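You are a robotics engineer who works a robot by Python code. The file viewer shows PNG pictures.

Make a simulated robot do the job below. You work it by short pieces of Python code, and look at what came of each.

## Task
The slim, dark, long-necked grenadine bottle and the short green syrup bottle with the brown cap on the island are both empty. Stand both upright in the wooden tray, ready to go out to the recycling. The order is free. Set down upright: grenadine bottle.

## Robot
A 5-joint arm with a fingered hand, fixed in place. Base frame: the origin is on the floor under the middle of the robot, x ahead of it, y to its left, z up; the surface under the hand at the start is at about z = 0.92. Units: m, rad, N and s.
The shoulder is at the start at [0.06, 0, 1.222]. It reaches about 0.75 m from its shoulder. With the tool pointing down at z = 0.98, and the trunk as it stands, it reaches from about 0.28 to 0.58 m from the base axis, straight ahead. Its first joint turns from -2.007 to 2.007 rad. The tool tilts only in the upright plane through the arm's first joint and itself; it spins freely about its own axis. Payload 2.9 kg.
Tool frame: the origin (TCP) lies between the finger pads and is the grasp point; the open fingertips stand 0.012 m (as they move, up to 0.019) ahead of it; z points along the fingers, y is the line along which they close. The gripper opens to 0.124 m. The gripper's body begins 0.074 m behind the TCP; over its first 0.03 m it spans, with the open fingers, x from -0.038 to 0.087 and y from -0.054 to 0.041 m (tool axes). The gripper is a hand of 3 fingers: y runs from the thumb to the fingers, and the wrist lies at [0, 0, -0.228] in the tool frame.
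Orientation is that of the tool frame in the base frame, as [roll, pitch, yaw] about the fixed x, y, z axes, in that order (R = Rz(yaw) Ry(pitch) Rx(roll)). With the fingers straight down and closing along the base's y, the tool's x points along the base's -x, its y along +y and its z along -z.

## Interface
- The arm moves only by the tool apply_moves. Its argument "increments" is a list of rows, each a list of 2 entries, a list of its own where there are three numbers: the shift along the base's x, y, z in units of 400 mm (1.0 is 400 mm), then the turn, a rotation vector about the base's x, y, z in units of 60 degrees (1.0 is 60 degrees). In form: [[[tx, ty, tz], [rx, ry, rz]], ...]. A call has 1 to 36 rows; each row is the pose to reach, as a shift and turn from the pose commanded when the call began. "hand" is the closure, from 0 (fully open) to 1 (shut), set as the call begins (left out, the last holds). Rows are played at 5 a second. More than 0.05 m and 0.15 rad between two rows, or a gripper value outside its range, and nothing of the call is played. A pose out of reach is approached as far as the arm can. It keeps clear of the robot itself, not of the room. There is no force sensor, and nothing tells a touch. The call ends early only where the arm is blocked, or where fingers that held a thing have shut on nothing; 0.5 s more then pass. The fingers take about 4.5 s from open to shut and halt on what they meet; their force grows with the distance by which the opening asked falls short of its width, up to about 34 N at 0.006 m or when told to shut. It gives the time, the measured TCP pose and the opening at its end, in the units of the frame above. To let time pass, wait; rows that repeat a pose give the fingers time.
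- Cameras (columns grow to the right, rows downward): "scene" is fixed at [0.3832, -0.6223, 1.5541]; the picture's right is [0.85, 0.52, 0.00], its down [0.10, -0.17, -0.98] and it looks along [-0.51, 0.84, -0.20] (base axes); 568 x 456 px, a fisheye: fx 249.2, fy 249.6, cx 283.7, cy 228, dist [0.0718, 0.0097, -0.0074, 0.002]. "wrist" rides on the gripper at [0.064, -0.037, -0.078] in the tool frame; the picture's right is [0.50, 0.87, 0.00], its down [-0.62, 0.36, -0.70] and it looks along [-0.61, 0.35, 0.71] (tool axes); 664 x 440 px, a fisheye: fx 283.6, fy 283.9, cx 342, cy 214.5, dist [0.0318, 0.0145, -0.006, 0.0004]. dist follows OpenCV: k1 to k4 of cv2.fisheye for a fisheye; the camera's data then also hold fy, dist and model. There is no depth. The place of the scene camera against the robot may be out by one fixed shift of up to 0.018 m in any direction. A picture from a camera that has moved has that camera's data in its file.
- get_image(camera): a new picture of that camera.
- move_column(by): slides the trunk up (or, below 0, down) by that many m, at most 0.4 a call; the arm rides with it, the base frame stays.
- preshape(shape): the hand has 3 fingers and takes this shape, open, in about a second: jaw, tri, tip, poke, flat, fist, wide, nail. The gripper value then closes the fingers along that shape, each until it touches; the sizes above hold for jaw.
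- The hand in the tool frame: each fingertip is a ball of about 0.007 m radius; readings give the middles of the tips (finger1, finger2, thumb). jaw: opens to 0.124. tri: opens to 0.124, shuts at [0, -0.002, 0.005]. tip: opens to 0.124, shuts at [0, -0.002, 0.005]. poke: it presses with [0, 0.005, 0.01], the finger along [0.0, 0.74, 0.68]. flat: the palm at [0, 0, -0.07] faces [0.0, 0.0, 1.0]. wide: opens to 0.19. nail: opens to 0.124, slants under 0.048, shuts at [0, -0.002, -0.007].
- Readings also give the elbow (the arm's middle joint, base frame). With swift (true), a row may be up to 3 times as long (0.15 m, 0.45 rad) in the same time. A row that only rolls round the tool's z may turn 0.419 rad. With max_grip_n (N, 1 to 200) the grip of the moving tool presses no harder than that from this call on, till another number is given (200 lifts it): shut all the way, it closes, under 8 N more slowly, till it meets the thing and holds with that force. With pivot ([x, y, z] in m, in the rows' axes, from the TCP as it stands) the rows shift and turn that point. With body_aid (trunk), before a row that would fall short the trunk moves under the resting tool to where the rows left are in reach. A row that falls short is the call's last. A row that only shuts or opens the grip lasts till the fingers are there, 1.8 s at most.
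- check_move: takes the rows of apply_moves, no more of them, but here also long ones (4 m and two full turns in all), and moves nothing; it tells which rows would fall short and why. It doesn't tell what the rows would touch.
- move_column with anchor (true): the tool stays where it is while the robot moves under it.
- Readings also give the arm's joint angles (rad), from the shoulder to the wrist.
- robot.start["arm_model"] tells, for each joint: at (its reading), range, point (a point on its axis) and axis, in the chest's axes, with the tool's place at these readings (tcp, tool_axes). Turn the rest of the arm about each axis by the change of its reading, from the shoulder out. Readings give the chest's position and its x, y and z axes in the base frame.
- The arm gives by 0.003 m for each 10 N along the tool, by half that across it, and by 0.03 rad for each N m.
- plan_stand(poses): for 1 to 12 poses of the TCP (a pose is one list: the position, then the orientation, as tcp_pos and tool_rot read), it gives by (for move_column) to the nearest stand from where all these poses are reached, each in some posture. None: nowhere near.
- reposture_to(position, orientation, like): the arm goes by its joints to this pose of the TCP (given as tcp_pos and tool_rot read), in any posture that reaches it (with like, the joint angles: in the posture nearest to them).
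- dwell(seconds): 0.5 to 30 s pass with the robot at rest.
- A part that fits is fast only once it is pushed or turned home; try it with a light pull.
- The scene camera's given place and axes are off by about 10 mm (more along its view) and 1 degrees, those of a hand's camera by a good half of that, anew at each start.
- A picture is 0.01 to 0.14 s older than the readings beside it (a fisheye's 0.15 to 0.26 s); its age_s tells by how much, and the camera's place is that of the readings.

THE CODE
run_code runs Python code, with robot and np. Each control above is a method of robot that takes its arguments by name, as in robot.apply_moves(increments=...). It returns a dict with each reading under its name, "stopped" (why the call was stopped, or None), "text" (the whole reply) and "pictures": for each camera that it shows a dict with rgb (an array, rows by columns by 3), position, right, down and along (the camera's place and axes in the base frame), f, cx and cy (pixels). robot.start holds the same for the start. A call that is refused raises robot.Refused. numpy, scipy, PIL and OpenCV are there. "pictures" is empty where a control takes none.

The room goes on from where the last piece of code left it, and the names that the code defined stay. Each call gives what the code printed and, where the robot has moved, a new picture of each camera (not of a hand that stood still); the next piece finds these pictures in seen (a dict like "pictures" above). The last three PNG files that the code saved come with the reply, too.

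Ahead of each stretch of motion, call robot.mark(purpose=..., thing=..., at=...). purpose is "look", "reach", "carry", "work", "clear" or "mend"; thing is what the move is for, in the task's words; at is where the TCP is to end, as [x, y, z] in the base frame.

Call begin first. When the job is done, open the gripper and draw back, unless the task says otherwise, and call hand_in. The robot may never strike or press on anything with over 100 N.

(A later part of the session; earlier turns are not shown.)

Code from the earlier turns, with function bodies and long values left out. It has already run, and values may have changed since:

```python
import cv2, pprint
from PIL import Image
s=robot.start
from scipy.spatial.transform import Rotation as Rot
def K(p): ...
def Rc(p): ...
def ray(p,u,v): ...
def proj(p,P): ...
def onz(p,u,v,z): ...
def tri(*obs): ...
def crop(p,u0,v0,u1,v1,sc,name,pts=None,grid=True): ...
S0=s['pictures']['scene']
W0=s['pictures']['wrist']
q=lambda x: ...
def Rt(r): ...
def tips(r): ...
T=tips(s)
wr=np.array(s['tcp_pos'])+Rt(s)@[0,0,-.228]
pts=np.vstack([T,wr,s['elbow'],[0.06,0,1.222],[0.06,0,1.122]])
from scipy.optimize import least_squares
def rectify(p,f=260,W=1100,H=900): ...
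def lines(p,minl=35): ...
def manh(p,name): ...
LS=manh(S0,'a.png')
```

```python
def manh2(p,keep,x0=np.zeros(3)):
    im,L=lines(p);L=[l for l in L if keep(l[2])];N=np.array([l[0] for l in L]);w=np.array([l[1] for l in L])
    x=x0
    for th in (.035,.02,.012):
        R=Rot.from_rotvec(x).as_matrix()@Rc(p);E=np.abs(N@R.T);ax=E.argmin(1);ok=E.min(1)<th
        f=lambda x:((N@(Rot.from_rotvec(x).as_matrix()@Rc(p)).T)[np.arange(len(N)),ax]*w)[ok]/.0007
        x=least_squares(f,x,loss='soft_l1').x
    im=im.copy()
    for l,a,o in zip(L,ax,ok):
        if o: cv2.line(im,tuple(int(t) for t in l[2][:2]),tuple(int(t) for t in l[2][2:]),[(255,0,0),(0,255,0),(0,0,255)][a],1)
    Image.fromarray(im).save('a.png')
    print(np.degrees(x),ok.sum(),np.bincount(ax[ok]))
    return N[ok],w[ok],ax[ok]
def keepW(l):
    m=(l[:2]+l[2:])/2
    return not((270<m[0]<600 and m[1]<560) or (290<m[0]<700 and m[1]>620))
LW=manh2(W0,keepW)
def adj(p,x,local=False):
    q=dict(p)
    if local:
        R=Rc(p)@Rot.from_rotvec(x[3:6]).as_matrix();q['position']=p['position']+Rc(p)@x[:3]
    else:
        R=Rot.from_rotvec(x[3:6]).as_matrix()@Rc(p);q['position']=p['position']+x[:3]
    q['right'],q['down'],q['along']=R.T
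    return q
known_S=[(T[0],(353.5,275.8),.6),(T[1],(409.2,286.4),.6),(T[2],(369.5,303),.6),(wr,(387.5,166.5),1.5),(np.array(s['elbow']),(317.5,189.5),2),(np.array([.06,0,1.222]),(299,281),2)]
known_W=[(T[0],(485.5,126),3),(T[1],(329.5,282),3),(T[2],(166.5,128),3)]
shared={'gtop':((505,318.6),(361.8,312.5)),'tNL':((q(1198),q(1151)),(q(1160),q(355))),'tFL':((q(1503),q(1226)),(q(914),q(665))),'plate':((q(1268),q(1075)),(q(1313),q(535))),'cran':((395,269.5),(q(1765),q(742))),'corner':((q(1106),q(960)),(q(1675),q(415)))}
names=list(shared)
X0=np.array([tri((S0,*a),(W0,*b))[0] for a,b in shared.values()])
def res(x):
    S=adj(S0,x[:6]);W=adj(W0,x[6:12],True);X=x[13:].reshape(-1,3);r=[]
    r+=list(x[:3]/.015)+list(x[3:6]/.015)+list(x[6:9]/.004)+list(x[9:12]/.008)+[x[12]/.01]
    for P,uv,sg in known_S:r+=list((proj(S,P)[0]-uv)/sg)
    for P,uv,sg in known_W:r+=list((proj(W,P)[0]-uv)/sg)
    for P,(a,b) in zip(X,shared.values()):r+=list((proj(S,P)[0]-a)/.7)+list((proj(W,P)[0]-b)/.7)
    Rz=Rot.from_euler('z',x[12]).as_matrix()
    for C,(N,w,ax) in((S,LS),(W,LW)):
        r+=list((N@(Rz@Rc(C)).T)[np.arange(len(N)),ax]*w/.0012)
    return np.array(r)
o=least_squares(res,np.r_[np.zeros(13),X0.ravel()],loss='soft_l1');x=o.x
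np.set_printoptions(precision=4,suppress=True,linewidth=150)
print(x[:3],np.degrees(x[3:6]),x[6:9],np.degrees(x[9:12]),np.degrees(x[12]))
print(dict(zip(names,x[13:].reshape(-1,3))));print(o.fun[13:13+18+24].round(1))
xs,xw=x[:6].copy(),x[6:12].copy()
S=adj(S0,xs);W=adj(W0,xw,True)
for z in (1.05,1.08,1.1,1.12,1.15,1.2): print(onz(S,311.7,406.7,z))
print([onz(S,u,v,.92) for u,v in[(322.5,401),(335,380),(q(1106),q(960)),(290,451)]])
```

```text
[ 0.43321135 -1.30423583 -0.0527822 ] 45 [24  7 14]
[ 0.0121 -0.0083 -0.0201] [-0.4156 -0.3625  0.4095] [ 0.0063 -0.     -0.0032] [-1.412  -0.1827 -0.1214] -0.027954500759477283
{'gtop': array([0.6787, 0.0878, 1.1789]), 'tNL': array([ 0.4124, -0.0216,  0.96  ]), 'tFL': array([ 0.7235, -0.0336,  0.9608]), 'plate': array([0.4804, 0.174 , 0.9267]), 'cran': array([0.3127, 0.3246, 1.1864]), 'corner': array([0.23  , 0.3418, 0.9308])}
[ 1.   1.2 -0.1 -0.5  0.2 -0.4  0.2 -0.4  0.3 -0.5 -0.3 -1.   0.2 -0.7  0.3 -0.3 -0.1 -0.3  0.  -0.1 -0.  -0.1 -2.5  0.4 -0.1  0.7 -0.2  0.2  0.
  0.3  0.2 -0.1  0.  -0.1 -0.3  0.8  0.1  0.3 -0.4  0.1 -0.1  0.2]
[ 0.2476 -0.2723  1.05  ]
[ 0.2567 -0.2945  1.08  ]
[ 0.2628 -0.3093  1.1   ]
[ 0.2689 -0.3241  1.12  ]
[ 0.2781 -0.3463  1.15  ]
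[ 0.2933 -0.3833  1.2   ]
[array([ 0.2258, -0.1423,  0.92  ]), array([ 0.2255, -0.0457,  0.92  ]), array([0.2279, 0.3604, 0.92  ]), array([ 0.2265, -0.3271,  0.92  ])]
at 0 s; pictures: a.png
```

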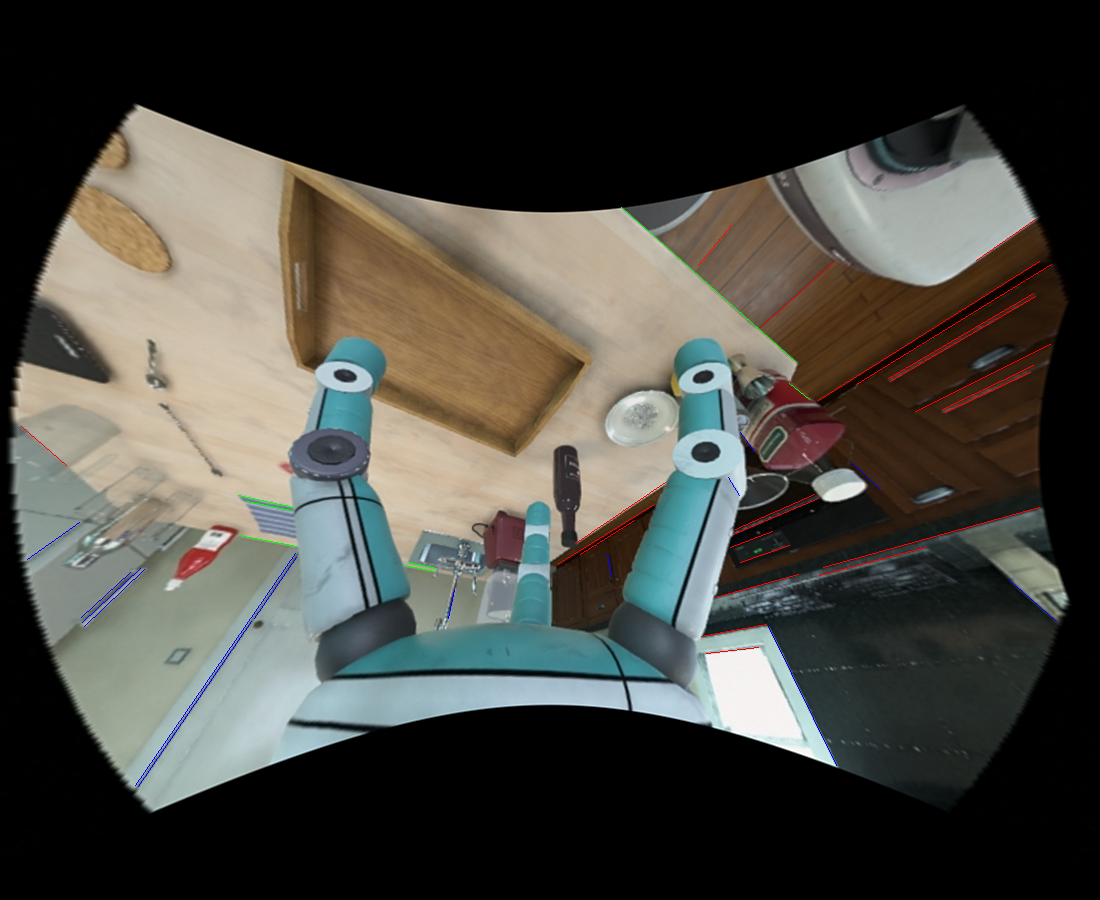

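```python
def width(p,a,b,P):
    return np.arccos(ray(p,*a)@ray(p,*b))*np.linalg.norm(P-p['position'])
P=onz(S,311.7,406.7,1.12);print('cap d',width(S,(299,407.5),(324.4,406),P),'body',width(S,(291.7,429),(327.5,428),P-[0,0,.06]))
def rings(c,prof,n=60):
    a=np.linspace(0,2*np.pi,n,endpoint=False)
    return np.vstack([np.c_[c[0]+r*np.cos(a),c[1]+r*np.sin(a),np.full(n,z)] for z,r in prof])
g=rings((.6787,.0878),[(.925,.031),(1.06,.031),(1.11,.015),(1.179,.016)])
crop(S,440,300,540,410,9,'a.png',g);crop(W,320,195,400,330,8,'c.png',g)
for uv in [(1160,355),(914,665),(368,425),(438,5)]: print(onz(W,q(uv[0]),q(uv[1]),.96))
AX=np.array([.0597,0.])
def pose(az,r,z,tilt,j7):
    # tilt 0: tool down; pi/2: level, pointing outward
    R0=np.array([[-1,0,0],[0,1,0],[0,0,-1.]])
    R=Rot.from_euler('z',az).as_matrix()@Rot.from_euler('y',-tilt).as_matrix()@R0@Rot.from_euler('z',j7+np.pi/2).as_matrix()
    return np.array([AX[0]+r*np.cos(az),AX[1]+r*np.sin(az),z]),R
def cyl(P,tilt,j7):
    d=np.array(P[:2])-AX
    return np.array([np.arctan2(d[1],d[0]),np.hypot(*d),P[2],tilt,j7])
cur=cyl([.3253,-.1661,1.3286],0,-2.1305)
print(cur,Rot.from_matrix(pose(*cur)[1]@Rt(s).T).as_rotvec())
from scipy.interpolate import PchipInterpolator
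def path(wps,step=.035,turn=.135,minn=3):
    wps=np.array([cur]+list(wps))
    def cost(a,b):
        (p,R),(p2,R2)=pose(*a),pose(*b)
        return max(np.linalg.norm(p-p2)/step,Rot.from_matrix(R2@R.T).magnitude()/turn,1e-6)
    t=np.r_[0,np.cumsum([cost(a,b) for a,b in zip(wps,wps[1:])])]
    f=PchipInterpolator(t,wps);tt=np.linspace(0,t[-1],300);Q=f(tt)
    c=np.r_[0,np.cumsum([cost(a,b) for a,b in zip(Q,Q[1:])])]
    n=minn
    while True:
        v=np.minimum(1,np.minimum((np.arange(n)+1)/2.2,(n-np.arange(n))/2.8))
        if v.sum()>=c[-1]:break
        n+=1
    return f(np.interp(np.cumsum(v)/v.sum()*c[-1],c,tt))
def rows(Q):
    p0,R0=pose(*cur)
    return [[((pose(*k)[0]-p0)/.4).tolist(),(Rot.from_matrix(pose(*k)[1]@R0.T).as_rotvec()/(np.pi/3)).tolist()] for k in Q]
log=[]
def go(Q,**kw):
    global cur
    r=robot.apply_moves(increments=rows(Q),**kw)
    cur=np.array(Q[-1]);print(r['text']);p,R=pose(*cur)
    print('err',np.array(r['tcp_pos'])-p,Rot.from_matrix(Rt(r)@R.T).as_rotvec())
    log.append(r);return r
Q=path([cyl([.272,-.33,1.235],0,-.9)]);print(len(Q));print(robot.check_move(increments=rows(Q))['text'])
```

```text
cap d 0.048084320202360455 body 0.07179498577941323
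[ 0.4116 -0.022   0.96  ]
[ 0.7239 -0.0336  0.96  ]
[ 0.7011 -0.4898  0.96  ]
[ 0.3979 -0.4746  0.96  ]
[-0.5589  0.3133  1.3286  0.     -2.1305] [0.0006 0.     0.0004]
14
every row is in reach
fingertips at the last pose, as now bent (base frame): [[0.312, -0.275, 1.23], [0.3, -0.392, 1.23], [0.203, -0.323, 1.23]]
at 0 s; pictures: scene, wrist, a.png, c.png
```

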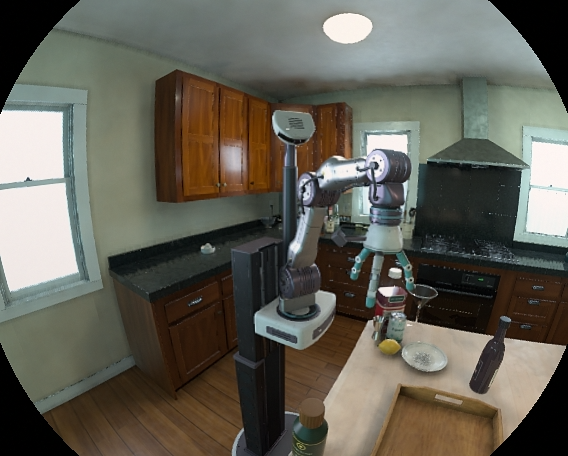

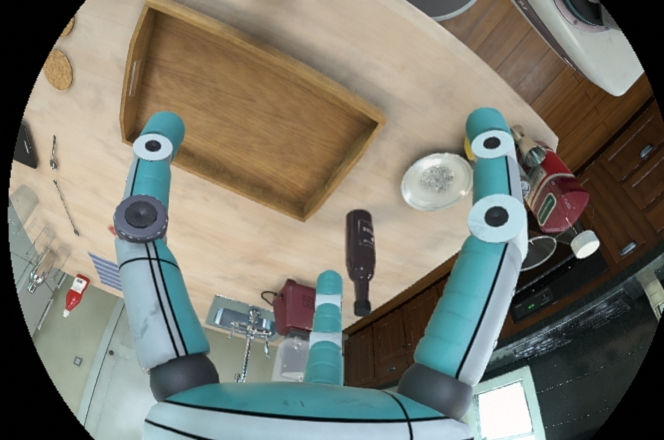

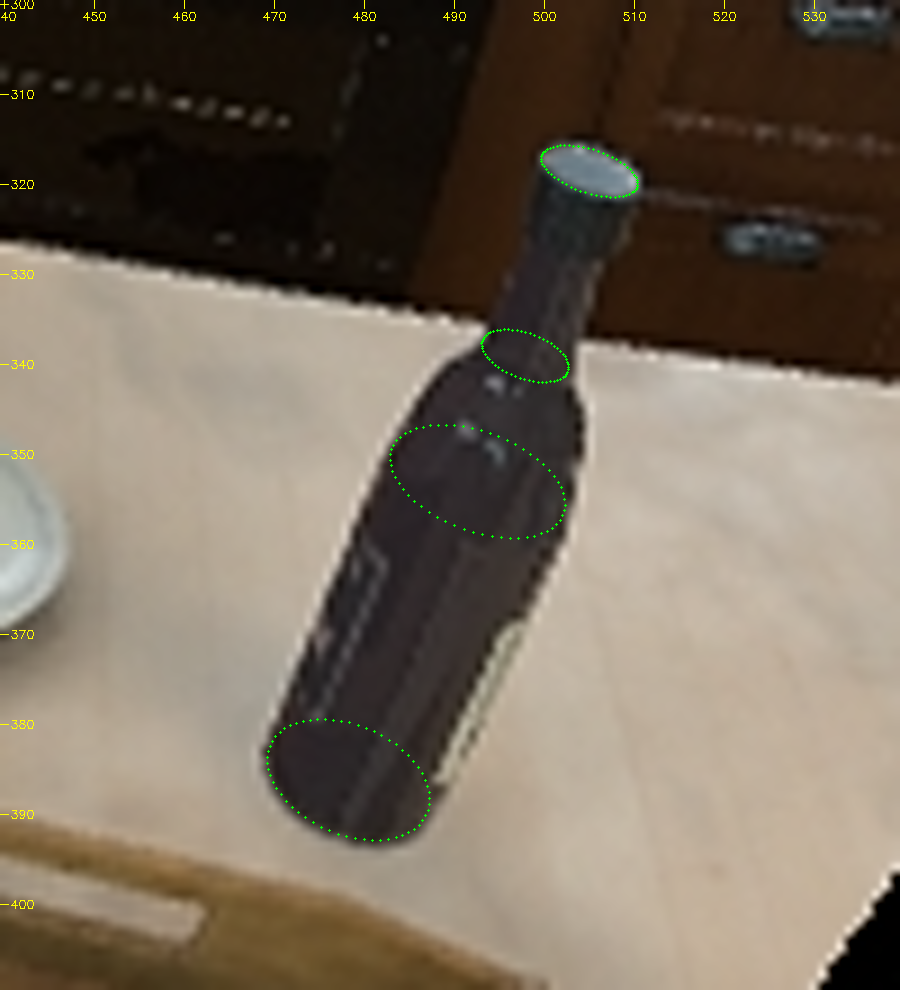

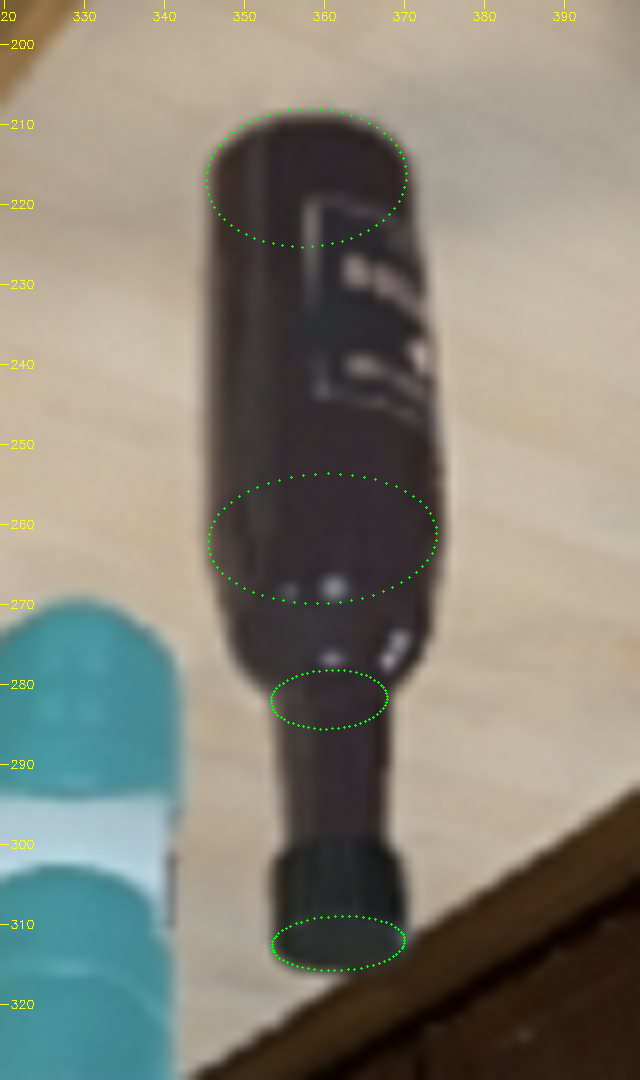

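```python
robot.mark(purpose='reach',thing='green syrup bottle',at=[.272,-.33,1.225])
Q=path([cyl([.272,-.33,1.225],0,-.9)])
r1=go(Q,hand=.25)
```

```text
t: 3.3
tcp_pos: [0.2706, -0.3293, 1.2258]
tool_rot: [-3.139, -0.004, 1.473]
finger_gap: 0.0903
shape: jaw
fingertips: [[0.0446, 0.026, 0.0051], [-0.0457, 0.0262, 0.0043], [0.0001, -0.0533, 0.0045]]
joint angles: [1.0, 0.476, 0.0, 1.299, 0.0, 1.37, -0.902]
elbow: [0.1503, -0.1382, 1.469]
joints allow a turn about the tool's z of: [3.84, -2.094]
trunk travel left (down, up): [-0.763, 0.227]
chest position: [-0.0004, 0.0003, 1.2209]
chest axes: [[1.0, 0.0, 0.0001], [0.0, 1.0, 0.0002], [-0.0001, -0.0002, 1.0]]
err [-0.0014  0.0007  0.0008] [0.0042 0.0022 0.0013]
at 3 s; pictures: scene, wrist
```

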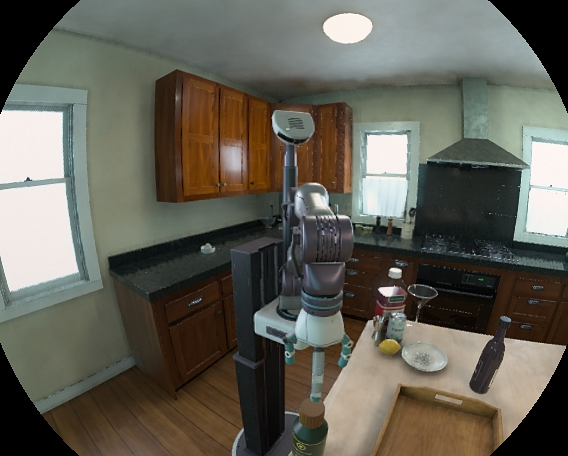

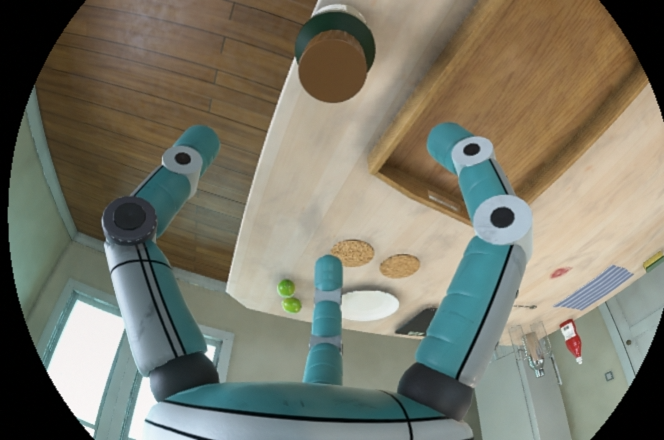

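```python
W1r=robot.get_image(camera='wrist')['pictures']['wrist'];S1r=robot.get_image(camera='scene')['pictures']['scene']
W1=adj(W1r,xw,True);S1=adj(S1r,xs)
C,e=tri((S,311.7,406.7),(W1,332.7,69));print(C,e)
print('tray NR corner',tri((W,q(438),q(5)),(W1,368,172)), 'coaster',tri((W,q(175),q(208)),(W1,400,265.5)))
g=rings(C,[(C[2],.024),(C[2]-.033,.024),(C[2]-.06,.036),(.923,.036)])
crop(W1,270,0,400,120,8,'a.png',g);crop(S1,270,330,370,456,8,'b.png',np.vstack([g,tips(r1)]))
crop(W1,80,80,560,440,3,'c.png',tips(r1))
```

```text
[ 0.265  -0.3158  1.1086] [0.0004 0.0004]
tray NR corner (array([ 0.4216, -0.5269,  0.8829]), array([0.0044, 0.0044])) coaster (array([ 0.6059, -0.7123,  0.9263]), array([0.004, 0.004]))
at 3 s; pictures: a.png, b.png, c.png
```

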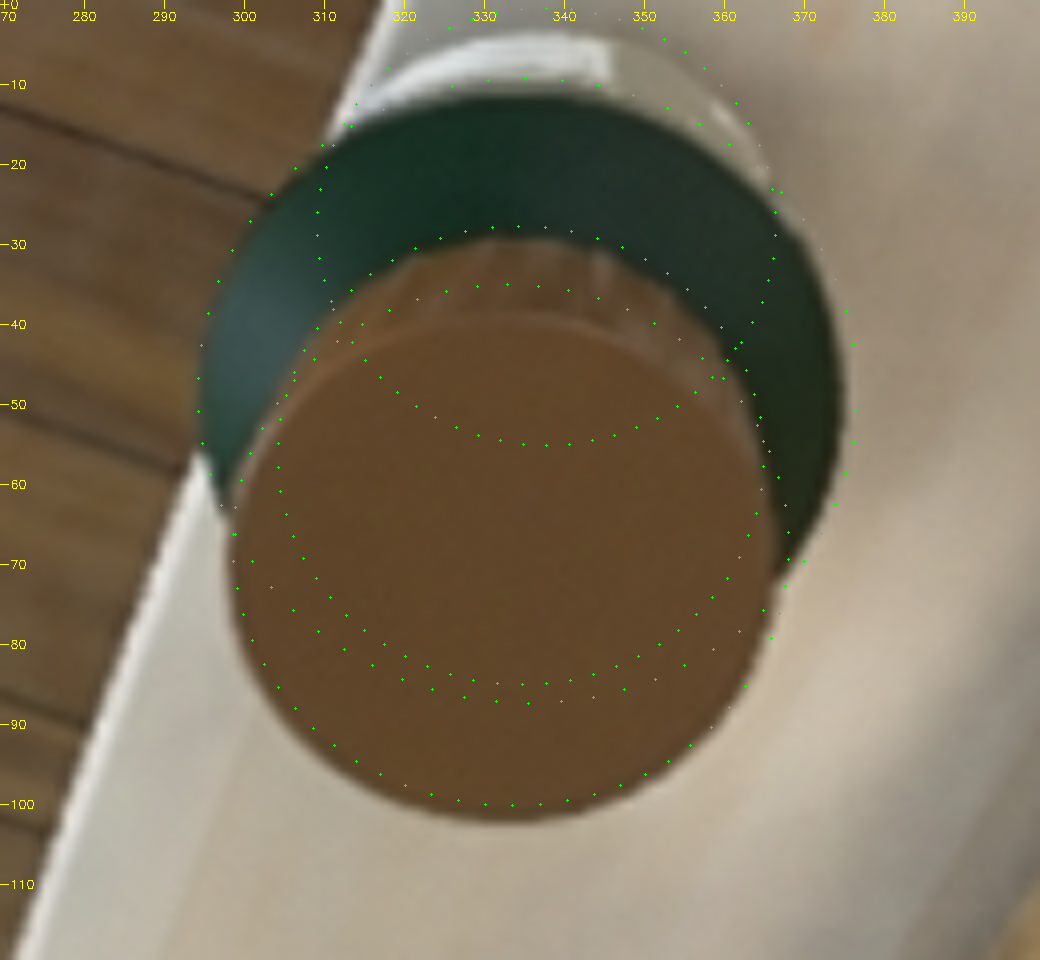

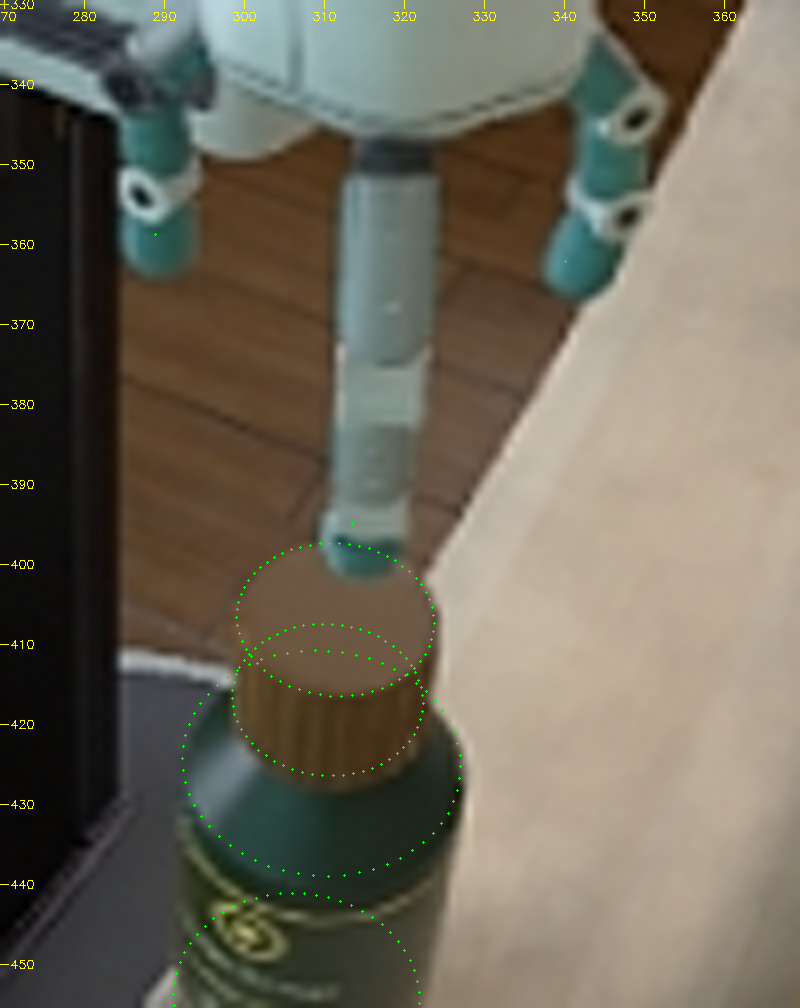

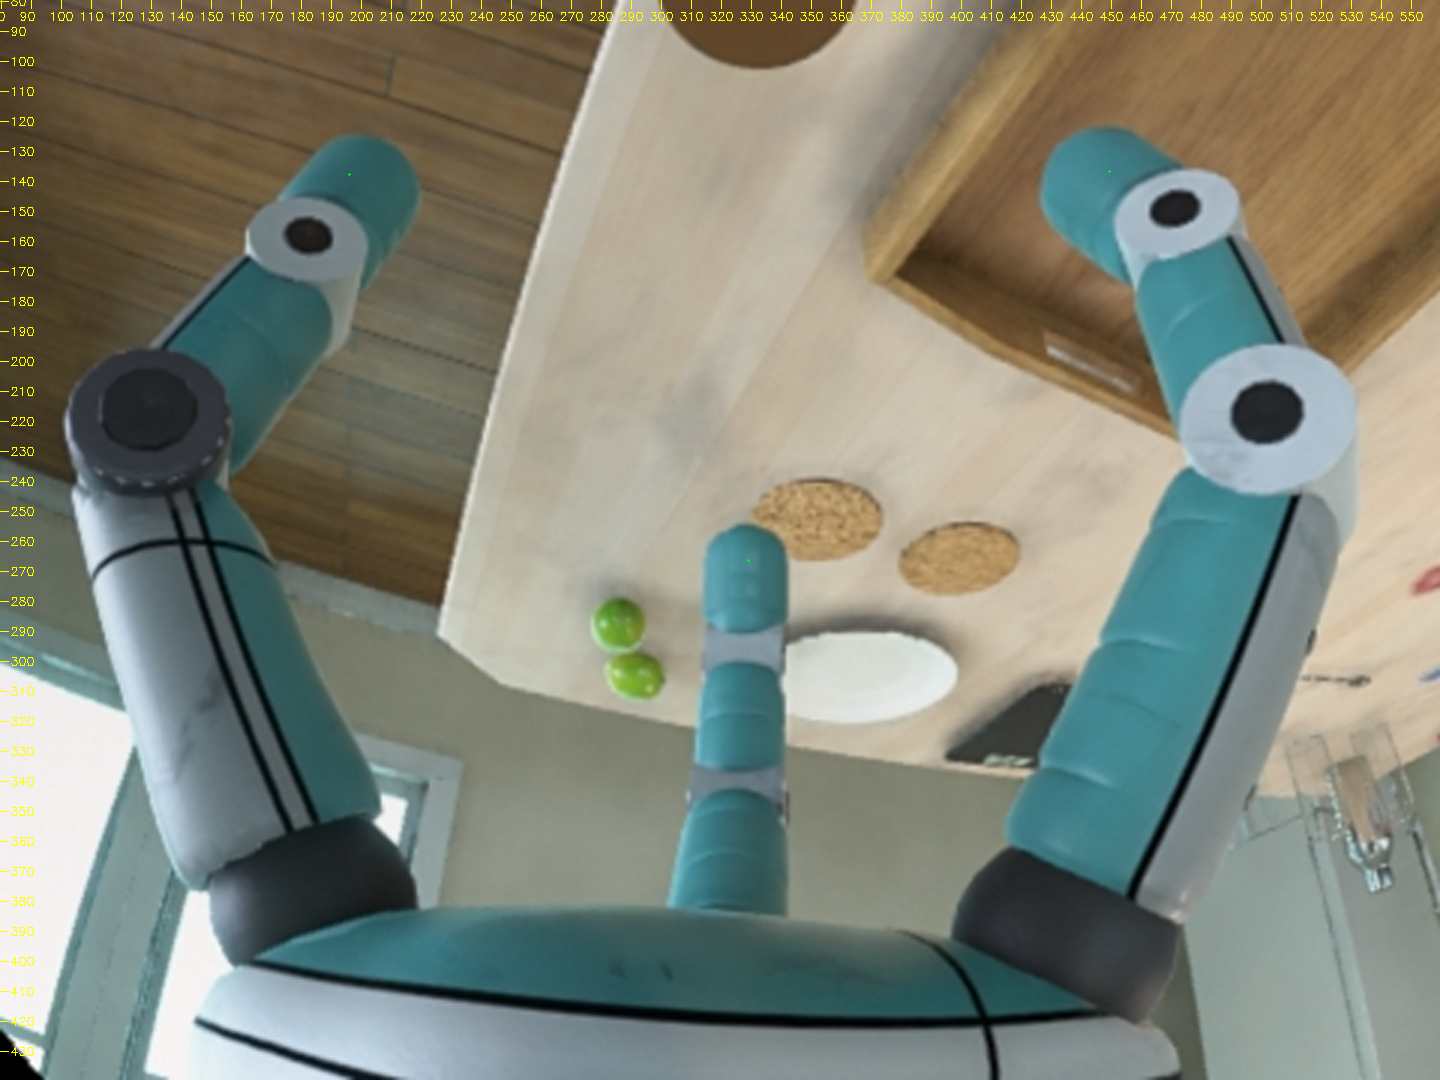

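```python
G=np.array([.265,-.3175,1.089])
robot.mark(purpose='reach',thing='green syrup bottle',at=G.tolist())
r2=go(path([cyl(G+[0,0,.05],0,-.9),cyl(G,0,-.9)],step=.028),hand=.36)
W2r=robot.get_image(camera='wrist')['pictures']['wrist'];S2r=robot.get_image(camera='scene')['pictures']['scene']
W2=adj(W2r,xw,True);S2=adj(S2r,xs)
g=rings(G,[(1.11,.024),(1.07,.024)])
crop(W2,160,40,500,340,3,'a.png',np.vstack([g,tips(r2)]));crop(S2,270,370,360,456,9,'b.png',np.vstack([g,tips(r2)]))
```

```text
t: 5.2
tcp_pos: [0.2646, -0.3176, 1.0879]
tool_rot: [-3.139, -0.004, 1.475]
finger_gap: 0.0776
shape: jaw
fingertips: [[0.0402, 0.0227, 0.0045], [-0.0401, 0.0221, 0.0044], [0.0006, -0.0463, 0.0055]]
joint angles: [1.0, 0.59, 0.0, 1.735, 0.0, 0.82, -0.904]
elbow: [0.1635, -0.1591, 1.4476]
joints allow a turn about the tool's z of: [3.84, -2.094]
trunk travel left (down, up): [-0.763, 0.227]
chest position: [-0.0003, 0.0002, 1.2209]
chest axes: [[1.0, 0.0, 0.0], [0.0, 1.0, 0.0002], [0.0, -0.0002, 1.0]]
err [-0.0004 -0.0001 -0.0011] [0.0042 0.0022 0.001 ]
at 5 s; pictures: scene, wrist, a.png, b.png
```

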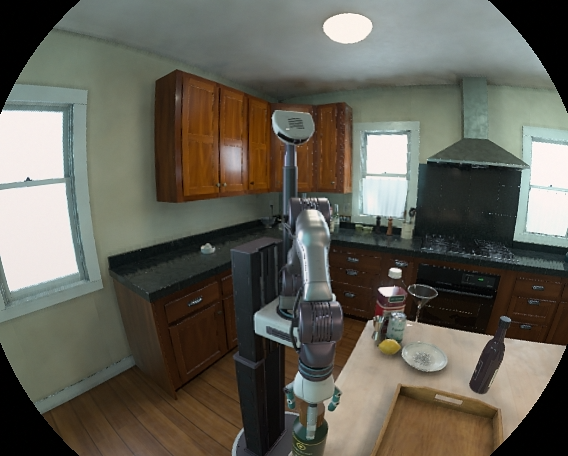

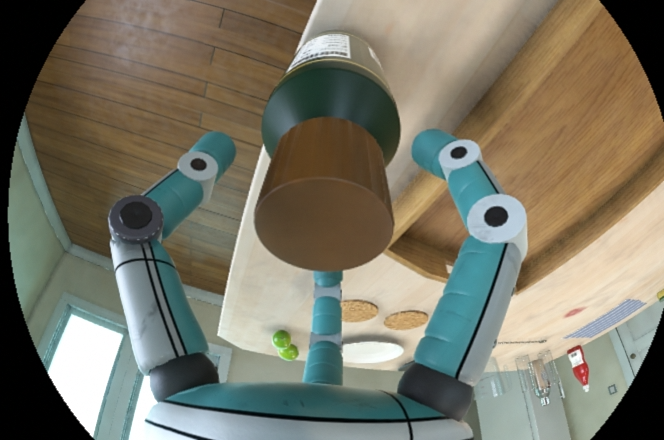

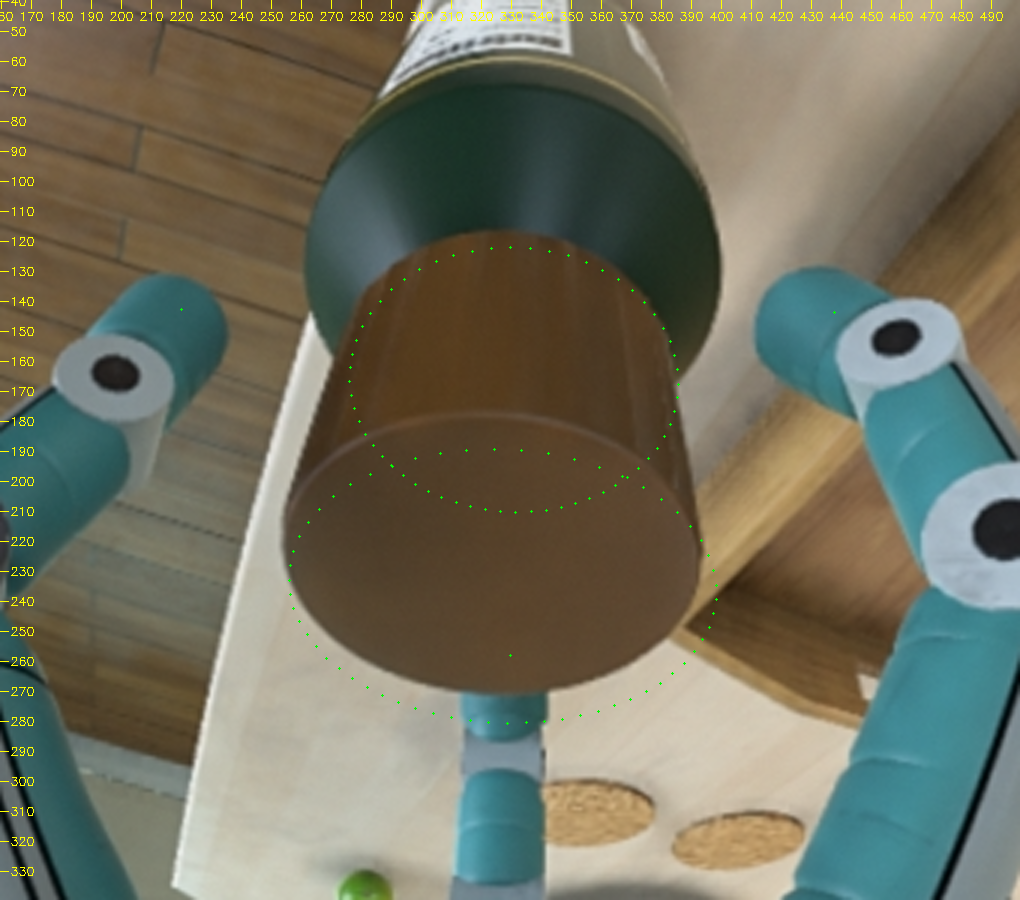

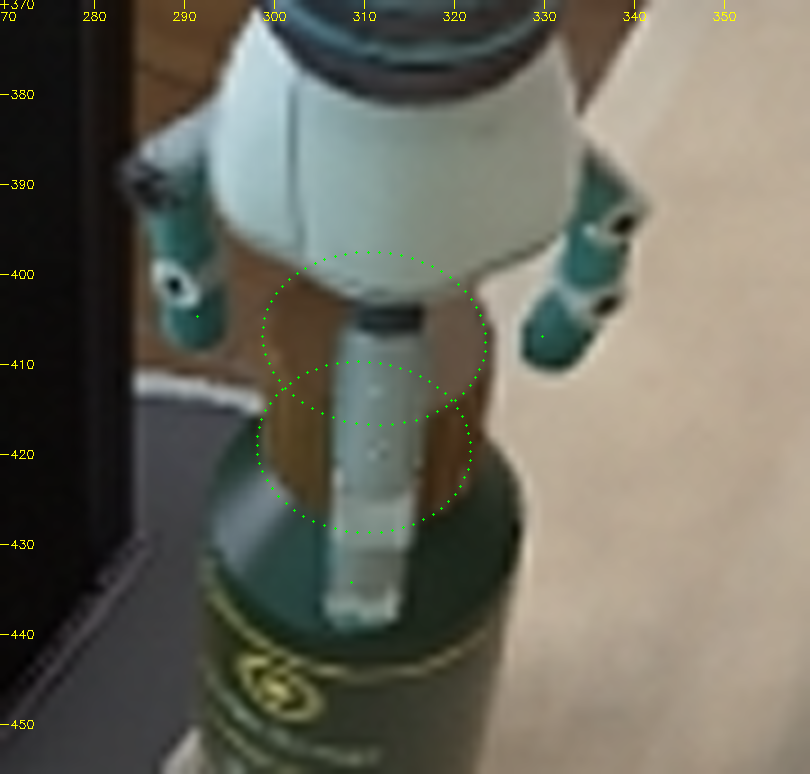

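```python
r3=go([cur.copy()],hand=1.0,max_grip_n=22)
```

```text
t: 7.7
tcp_pos: [0.2645, -0.3176, 1.088]
tool_rot: [-3.139, -0.004, 1.475]
finger_gap: 0.0437
shape: jaw
fingertips: [[0.0283, 0.0154, 0.0039], [-0.0202, 0.0121, 0.0047], [0.0005, -0.0276, 0.004]]
joint angles: [1.0, 0.59, 0.0, 1.735, 0.0, 0.82, -0.904]
elbow: [0.1634, -0.1633, 1.4478]
joints allow a turn about the tool's z of: [3.84, -2.094]
trunk travel left (down, up): [-0.763, 0.227]
chest position: [-0.0003, 0.0002, 1.2209]
chest axes: [[1.0, 0.0, 0.0], [0.0, 1.0, 0.0003], [0.0, -0.0003, 1.0]]
err [-0.0005 -0.0001 -0.001 ] [0.0042 0.0022 0.001 ]
at 8 s; pictures: scene, wrist
```

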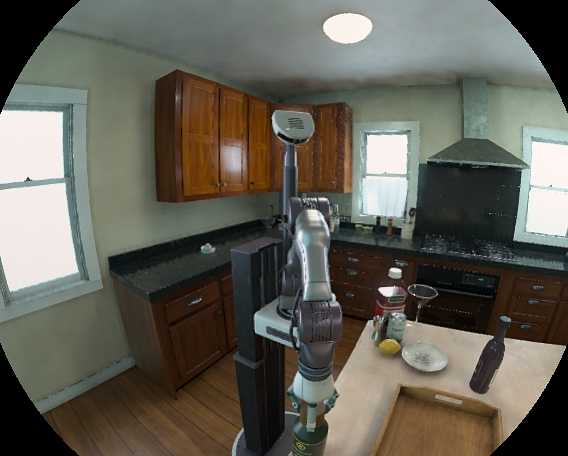

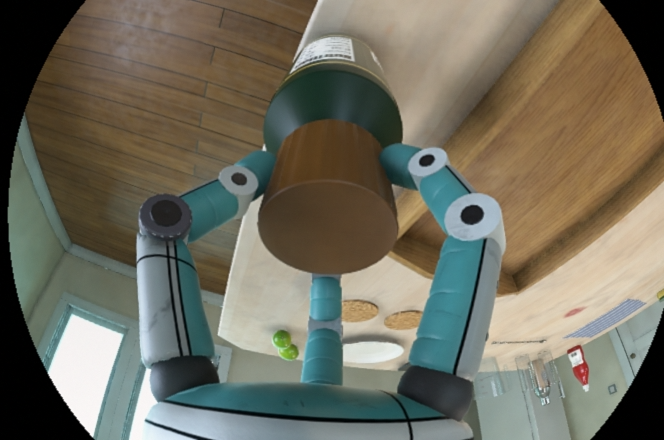

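```python
def gam(p,g=.6):
    q=dict(p);q['rgb']=(255*(p['rgb']/255.)**g).astype(np.uint8);return q
def enh(p):
    q=dict(p);l=cv2.cvtColor(p['rgb'],cv2.COLOR_RGB2LAB);l[...,0]=cv2.createCLAHE(4,(10,10)).apply(l[...,0]);q['rgb']=cv2.cvtColor(l,cv2.COLOR_LAB2RGB);return q
W3=adj(robot.get_image(camera='wrist')['pictures']['wrist'],xw,True)
crop(enh(S),365,370,520,456,9,'a.png');crop(enh(W),105,0,400,235,5,'b.png');crop(enh(W2),370,160,600,310,6,'c.png')
```

```text
at 8 s; pictures: a.png, b.png, c.png
```

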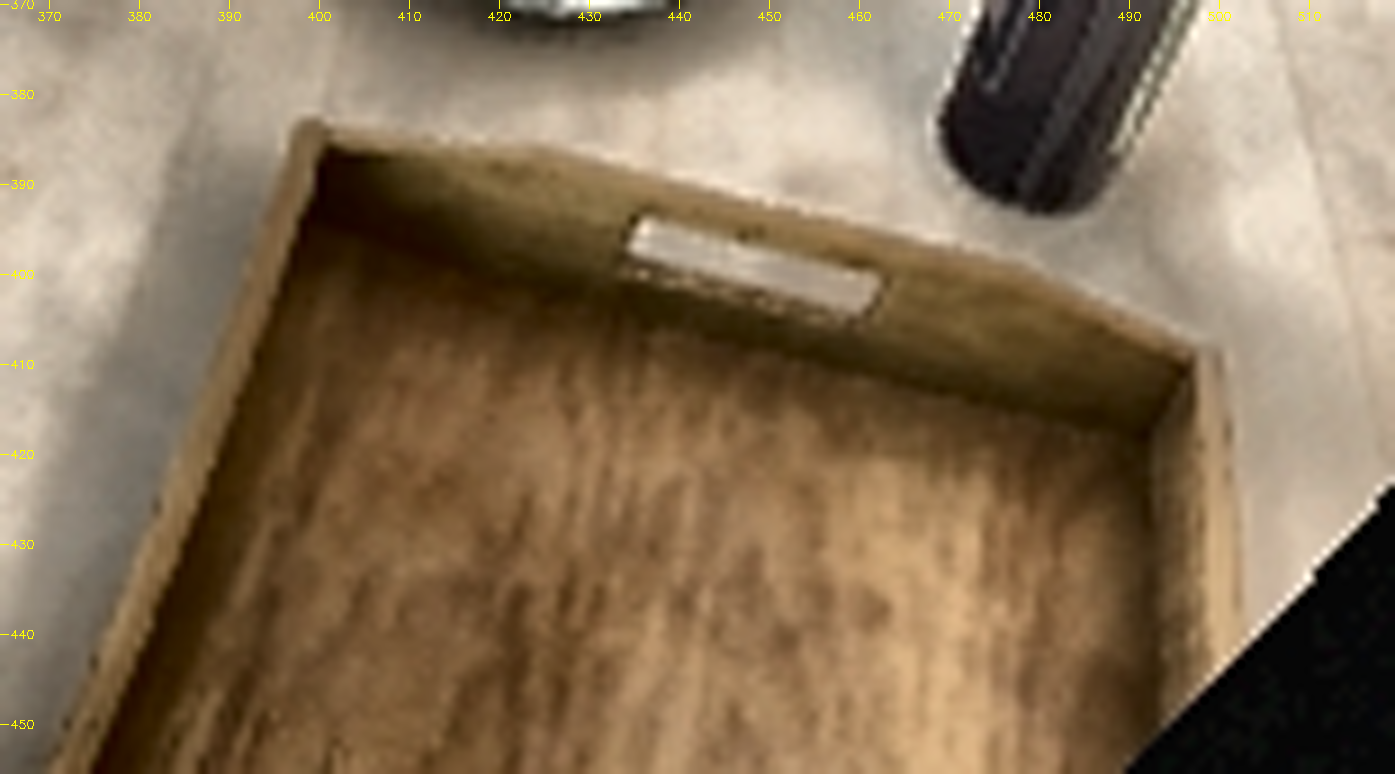

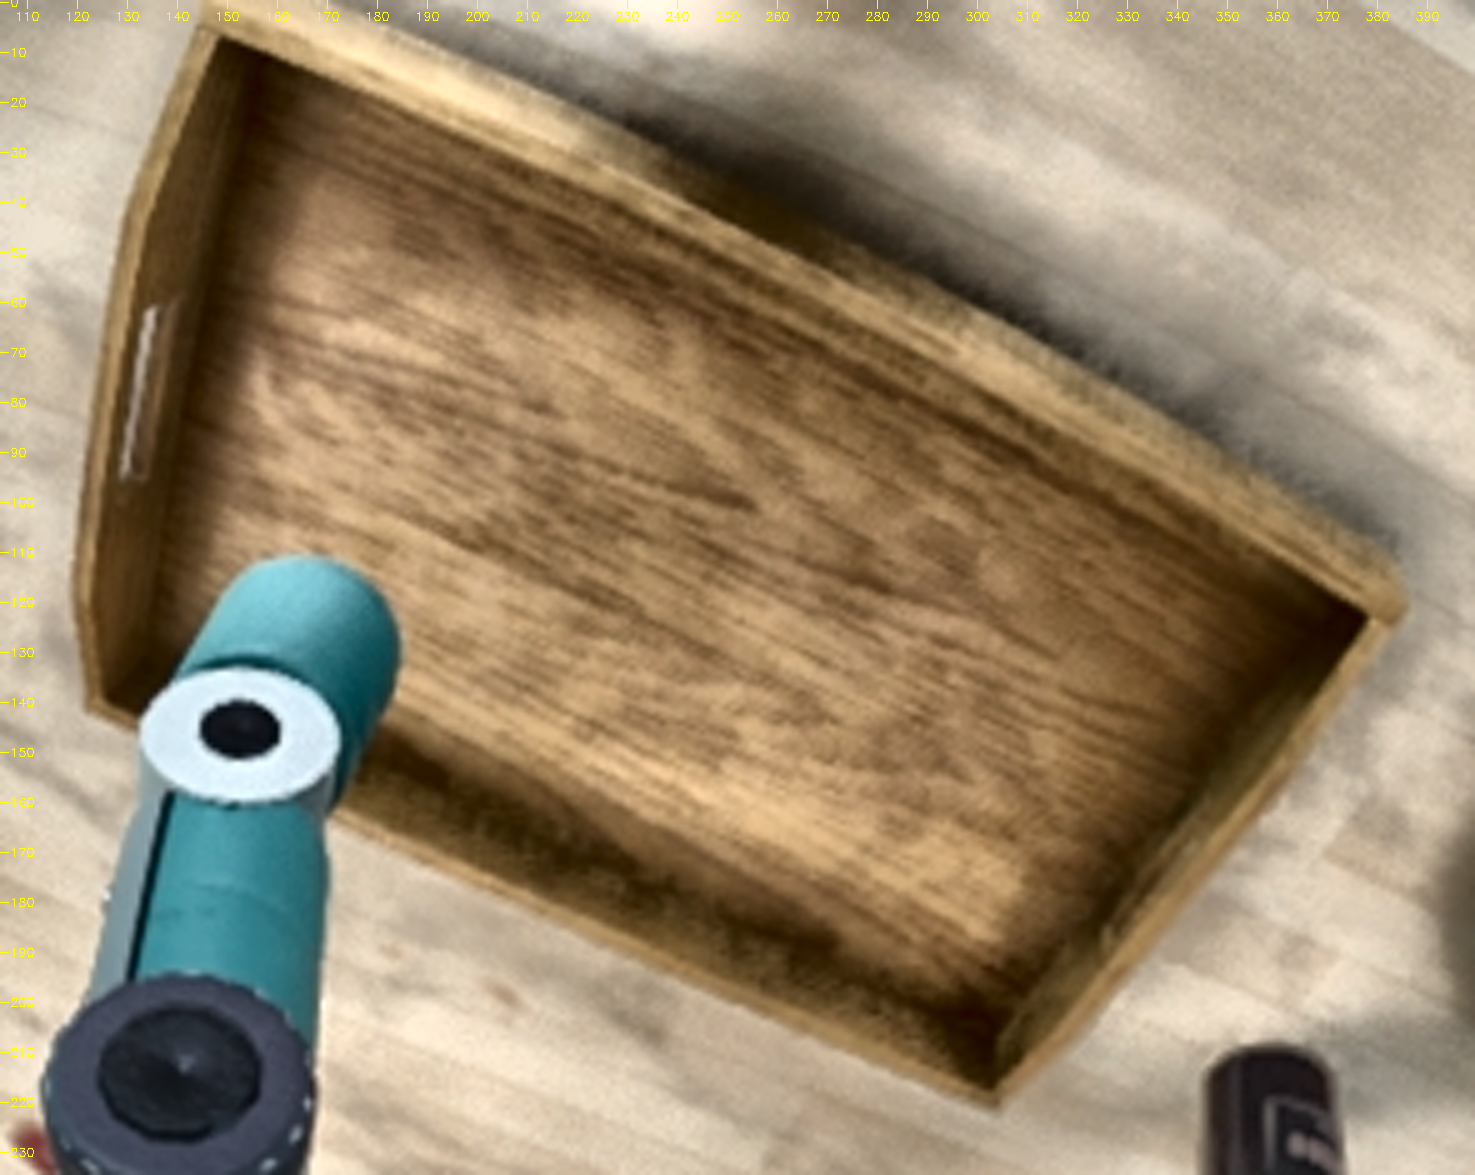

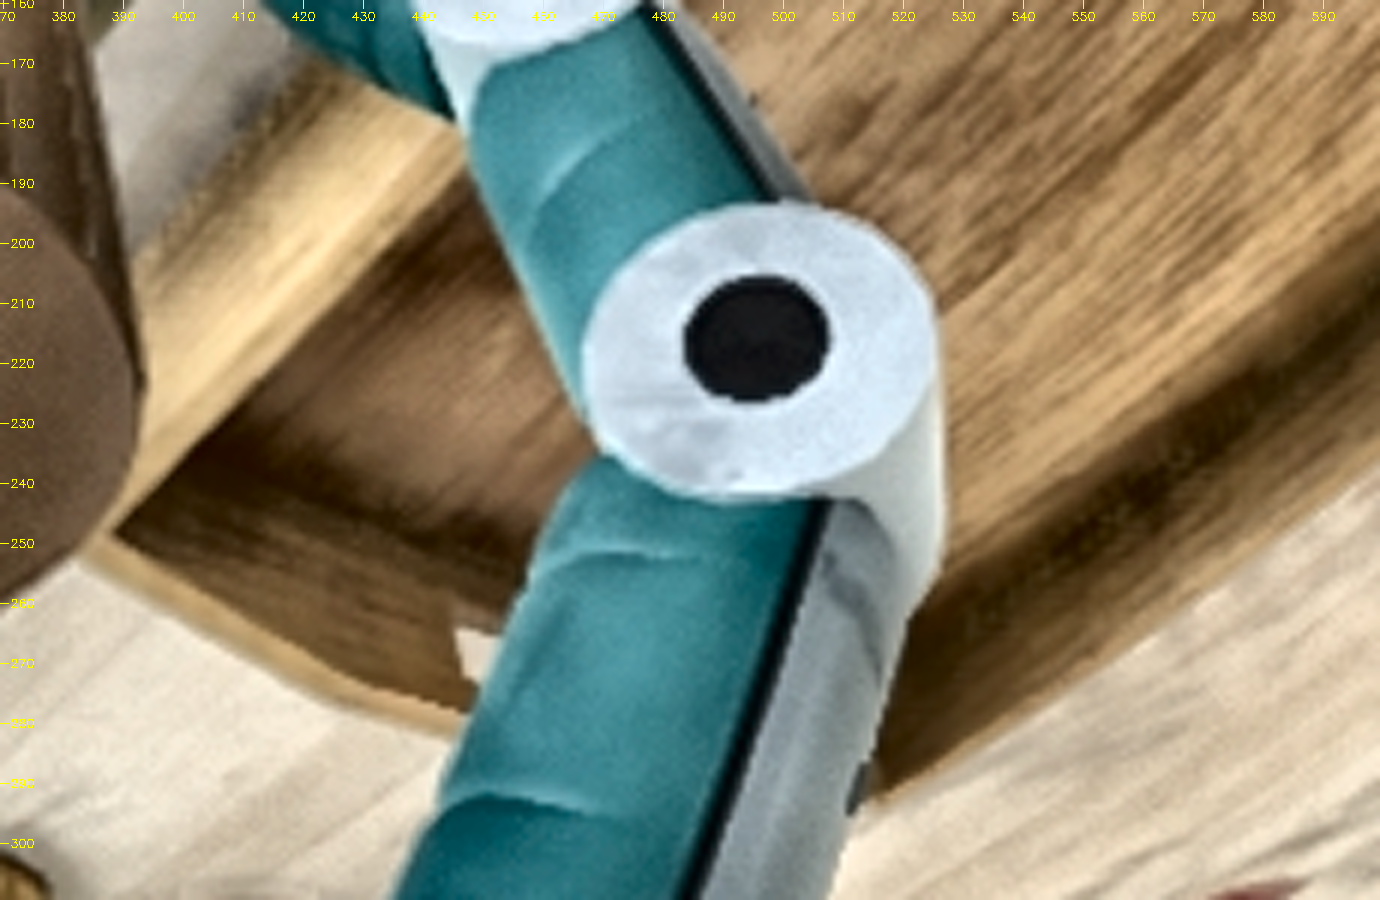

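```python
NR,e=tri((W,148.5,7),(W1,378,171.5),(W2,388.5,248.5));print('NR inner rim',NR,e)
FL,e=tri((S,497.3,410.3),(W,303.3,217));print('FL inner rim',FL,e)
NL,e=tri((S,400.3,385.8),(W,378.3,123));print('NL inner rim',NL,e)
def zat(p,u,v,P):
    d=ray(p,u,v);t=(P[:2]-p['position'][:2])@d[:2]/(d[:2]@d[:2]);return p['position']+t*d
print('floor FL',zat(S,492.3,418,FL),zat(W,304,207,FL),tri((S,492.3,418),(W,304,207)))
print('floor NL',zat(S,398.5,394.3,NL))
NLo=onz(W,385.7,120.5,NL[2]);print('outer',NLo,zat(W,382,111,NLo))
def onplane(p,u,v,P,n):
    d=ray(p,u,v);return p['position']+d*((P-p['position'])@n)/(d@n)
a=NL-NR;a[2]=0;a/=np.linalg.norm(a);n=np.array([a[1],-a[0],0])
print('floor right wall',onplane(W2,430,246,NR,a),onplane(W,146.5,55,NR,a))
print('outer bottom',onplane(W2,410,184,NR-.009*n,n), 'rim outer', onz(W2,420,208,NR[2]))
PG=np.array([.482,-.255,1.098])
Q=path([cyl(G+[0,0,.06],0,-.9),cyl([.33,-.305,1.185],0,-.72),cyl([.43,-.275,1.18],0,-.45),cyl(PG+[0,0,.045],0,-.3),cyl(PG+[0,0,.012],0,-.3)],step=.028)
print(len(Q),[pose(*k)[0].round(3).tolist() for k in Q]);print(robot.check_move(increments=rows(Q))['text'])
```

```text
NR inner rim [ 0.4035 -0.471   0.9607] [0.0046 0.0033 0.0014]
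FL inner rim [ 0.7133 -0.0411  0.9588] [0.0004 0.0004]
NL inner rim [ 0.4238 -0.0313  0.9651] [0.0016 0.0016]
floor FL [ 0.7124 -0.0406  0.9257] [ 0.7138 -0.0427  0.9254] (array([ 0.7107, -0.0437,  0.9288]), array([0.0001, 0.0001]))
floor NL [ 0.4251 -0.0314  0.9281]
outer [ 0.4144 -0.0222  0.9651] [ 0.416  -0.0236  0.925 ]
floor right wall [ 0.4769 -0.4744  0.9325] [ 0.5104 -0.4759  0.9173]
outer bottom [ 0.3976 -0.4046  0.9151] rim outer [ 0.3974 -0.3989  0.9607]
14 [[0.265, -0.318, 1.102], [0.265, -0.318, 1.127], [0.267, -0.317, 1.155], [0.288, -0.314, 1.172], [0.313, -0.309, 1.182], [0.34, -0.303, 1.185], [0.367, -0.296, 1.184], [0.394, -0.288, 1.183], [0.42, -0.279, 1.181], [0.446, -0.269, 1.176], [0.469, -0.26, 1.163], [0.482, -0.255, 1.14], [0.482, -0.255, 1.12], [0.482, -0.255, 1.11]]
every row is in reach
fingertips at the last pose, as now bent (base frame): [[0.504, -0.232, 1.106], [0.489, -0.277, 1.106], [0.456, -0.249, 1.106]]
at 8 s; pictures: scene, wrist
```

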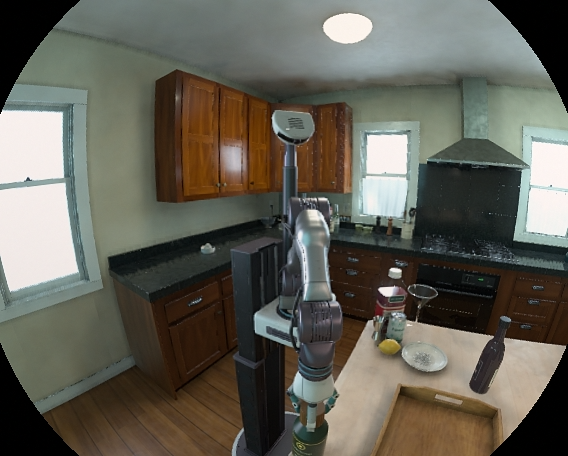

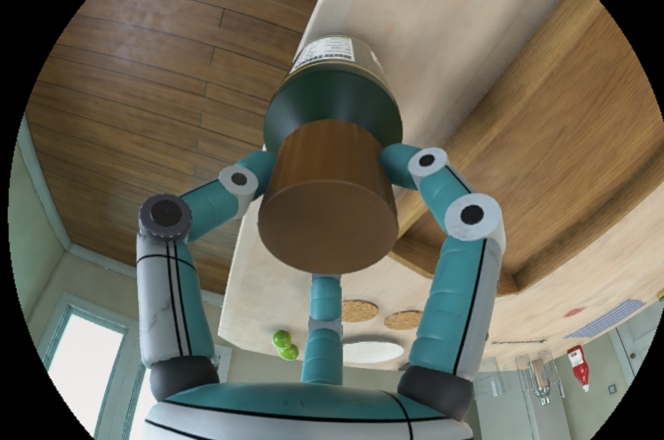

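```python
PG=np.array([.483,-.228,1.095])
robot.mark(purpose='carry',thing='green syrup bottle',at=PG.tolist())
Q=path([cyl(G+[0,0,.05],0,-.9),cyl([.33,-.30,1.172],0,-.72),cyl([.43,-.258,1.168],0,-.45),cyl(PG+[0,0,.045],0,-.3),cyl(PG+[0,0,.015],0,-.3)],step=.025)
r4=go(Q)
```

```text
t: 12.0
tcp_pos: [0.4837, -0.2284, 1.1109]
tool_rot: [-3.138, 0.0, 1.376]
finger_gap: 0.0434
shape: jaw
fingertips: [[0.0268, 0.0157, 0.0035], [-0.0202, 0.0121, 0.0047], [0.0005, -0.0276, 0.004]]
joint angles: [0.494, 0.92, 0.0, 0.946, 0.0, 1.276, -0.3]
elbow: [0.2843, -0.1225, 1.3722]
joints allow a turn about the tool's z of: [3.316, -2.618]
trunk travel left (down, up): [-0.763, 0.227]
chest position: [0.0015, -0.0001, 1.2221]
chest axes: [[1.0, 0.0, -0.0009], [0.0, 1.0, -0.0001], [0.0009, 0.0001, 1.0]]
err [ 0.0007 -0.0004  0.0009] [ 0.0007  0.0035 -0.0007]
at 12 s; pictures: scene, wrist
```

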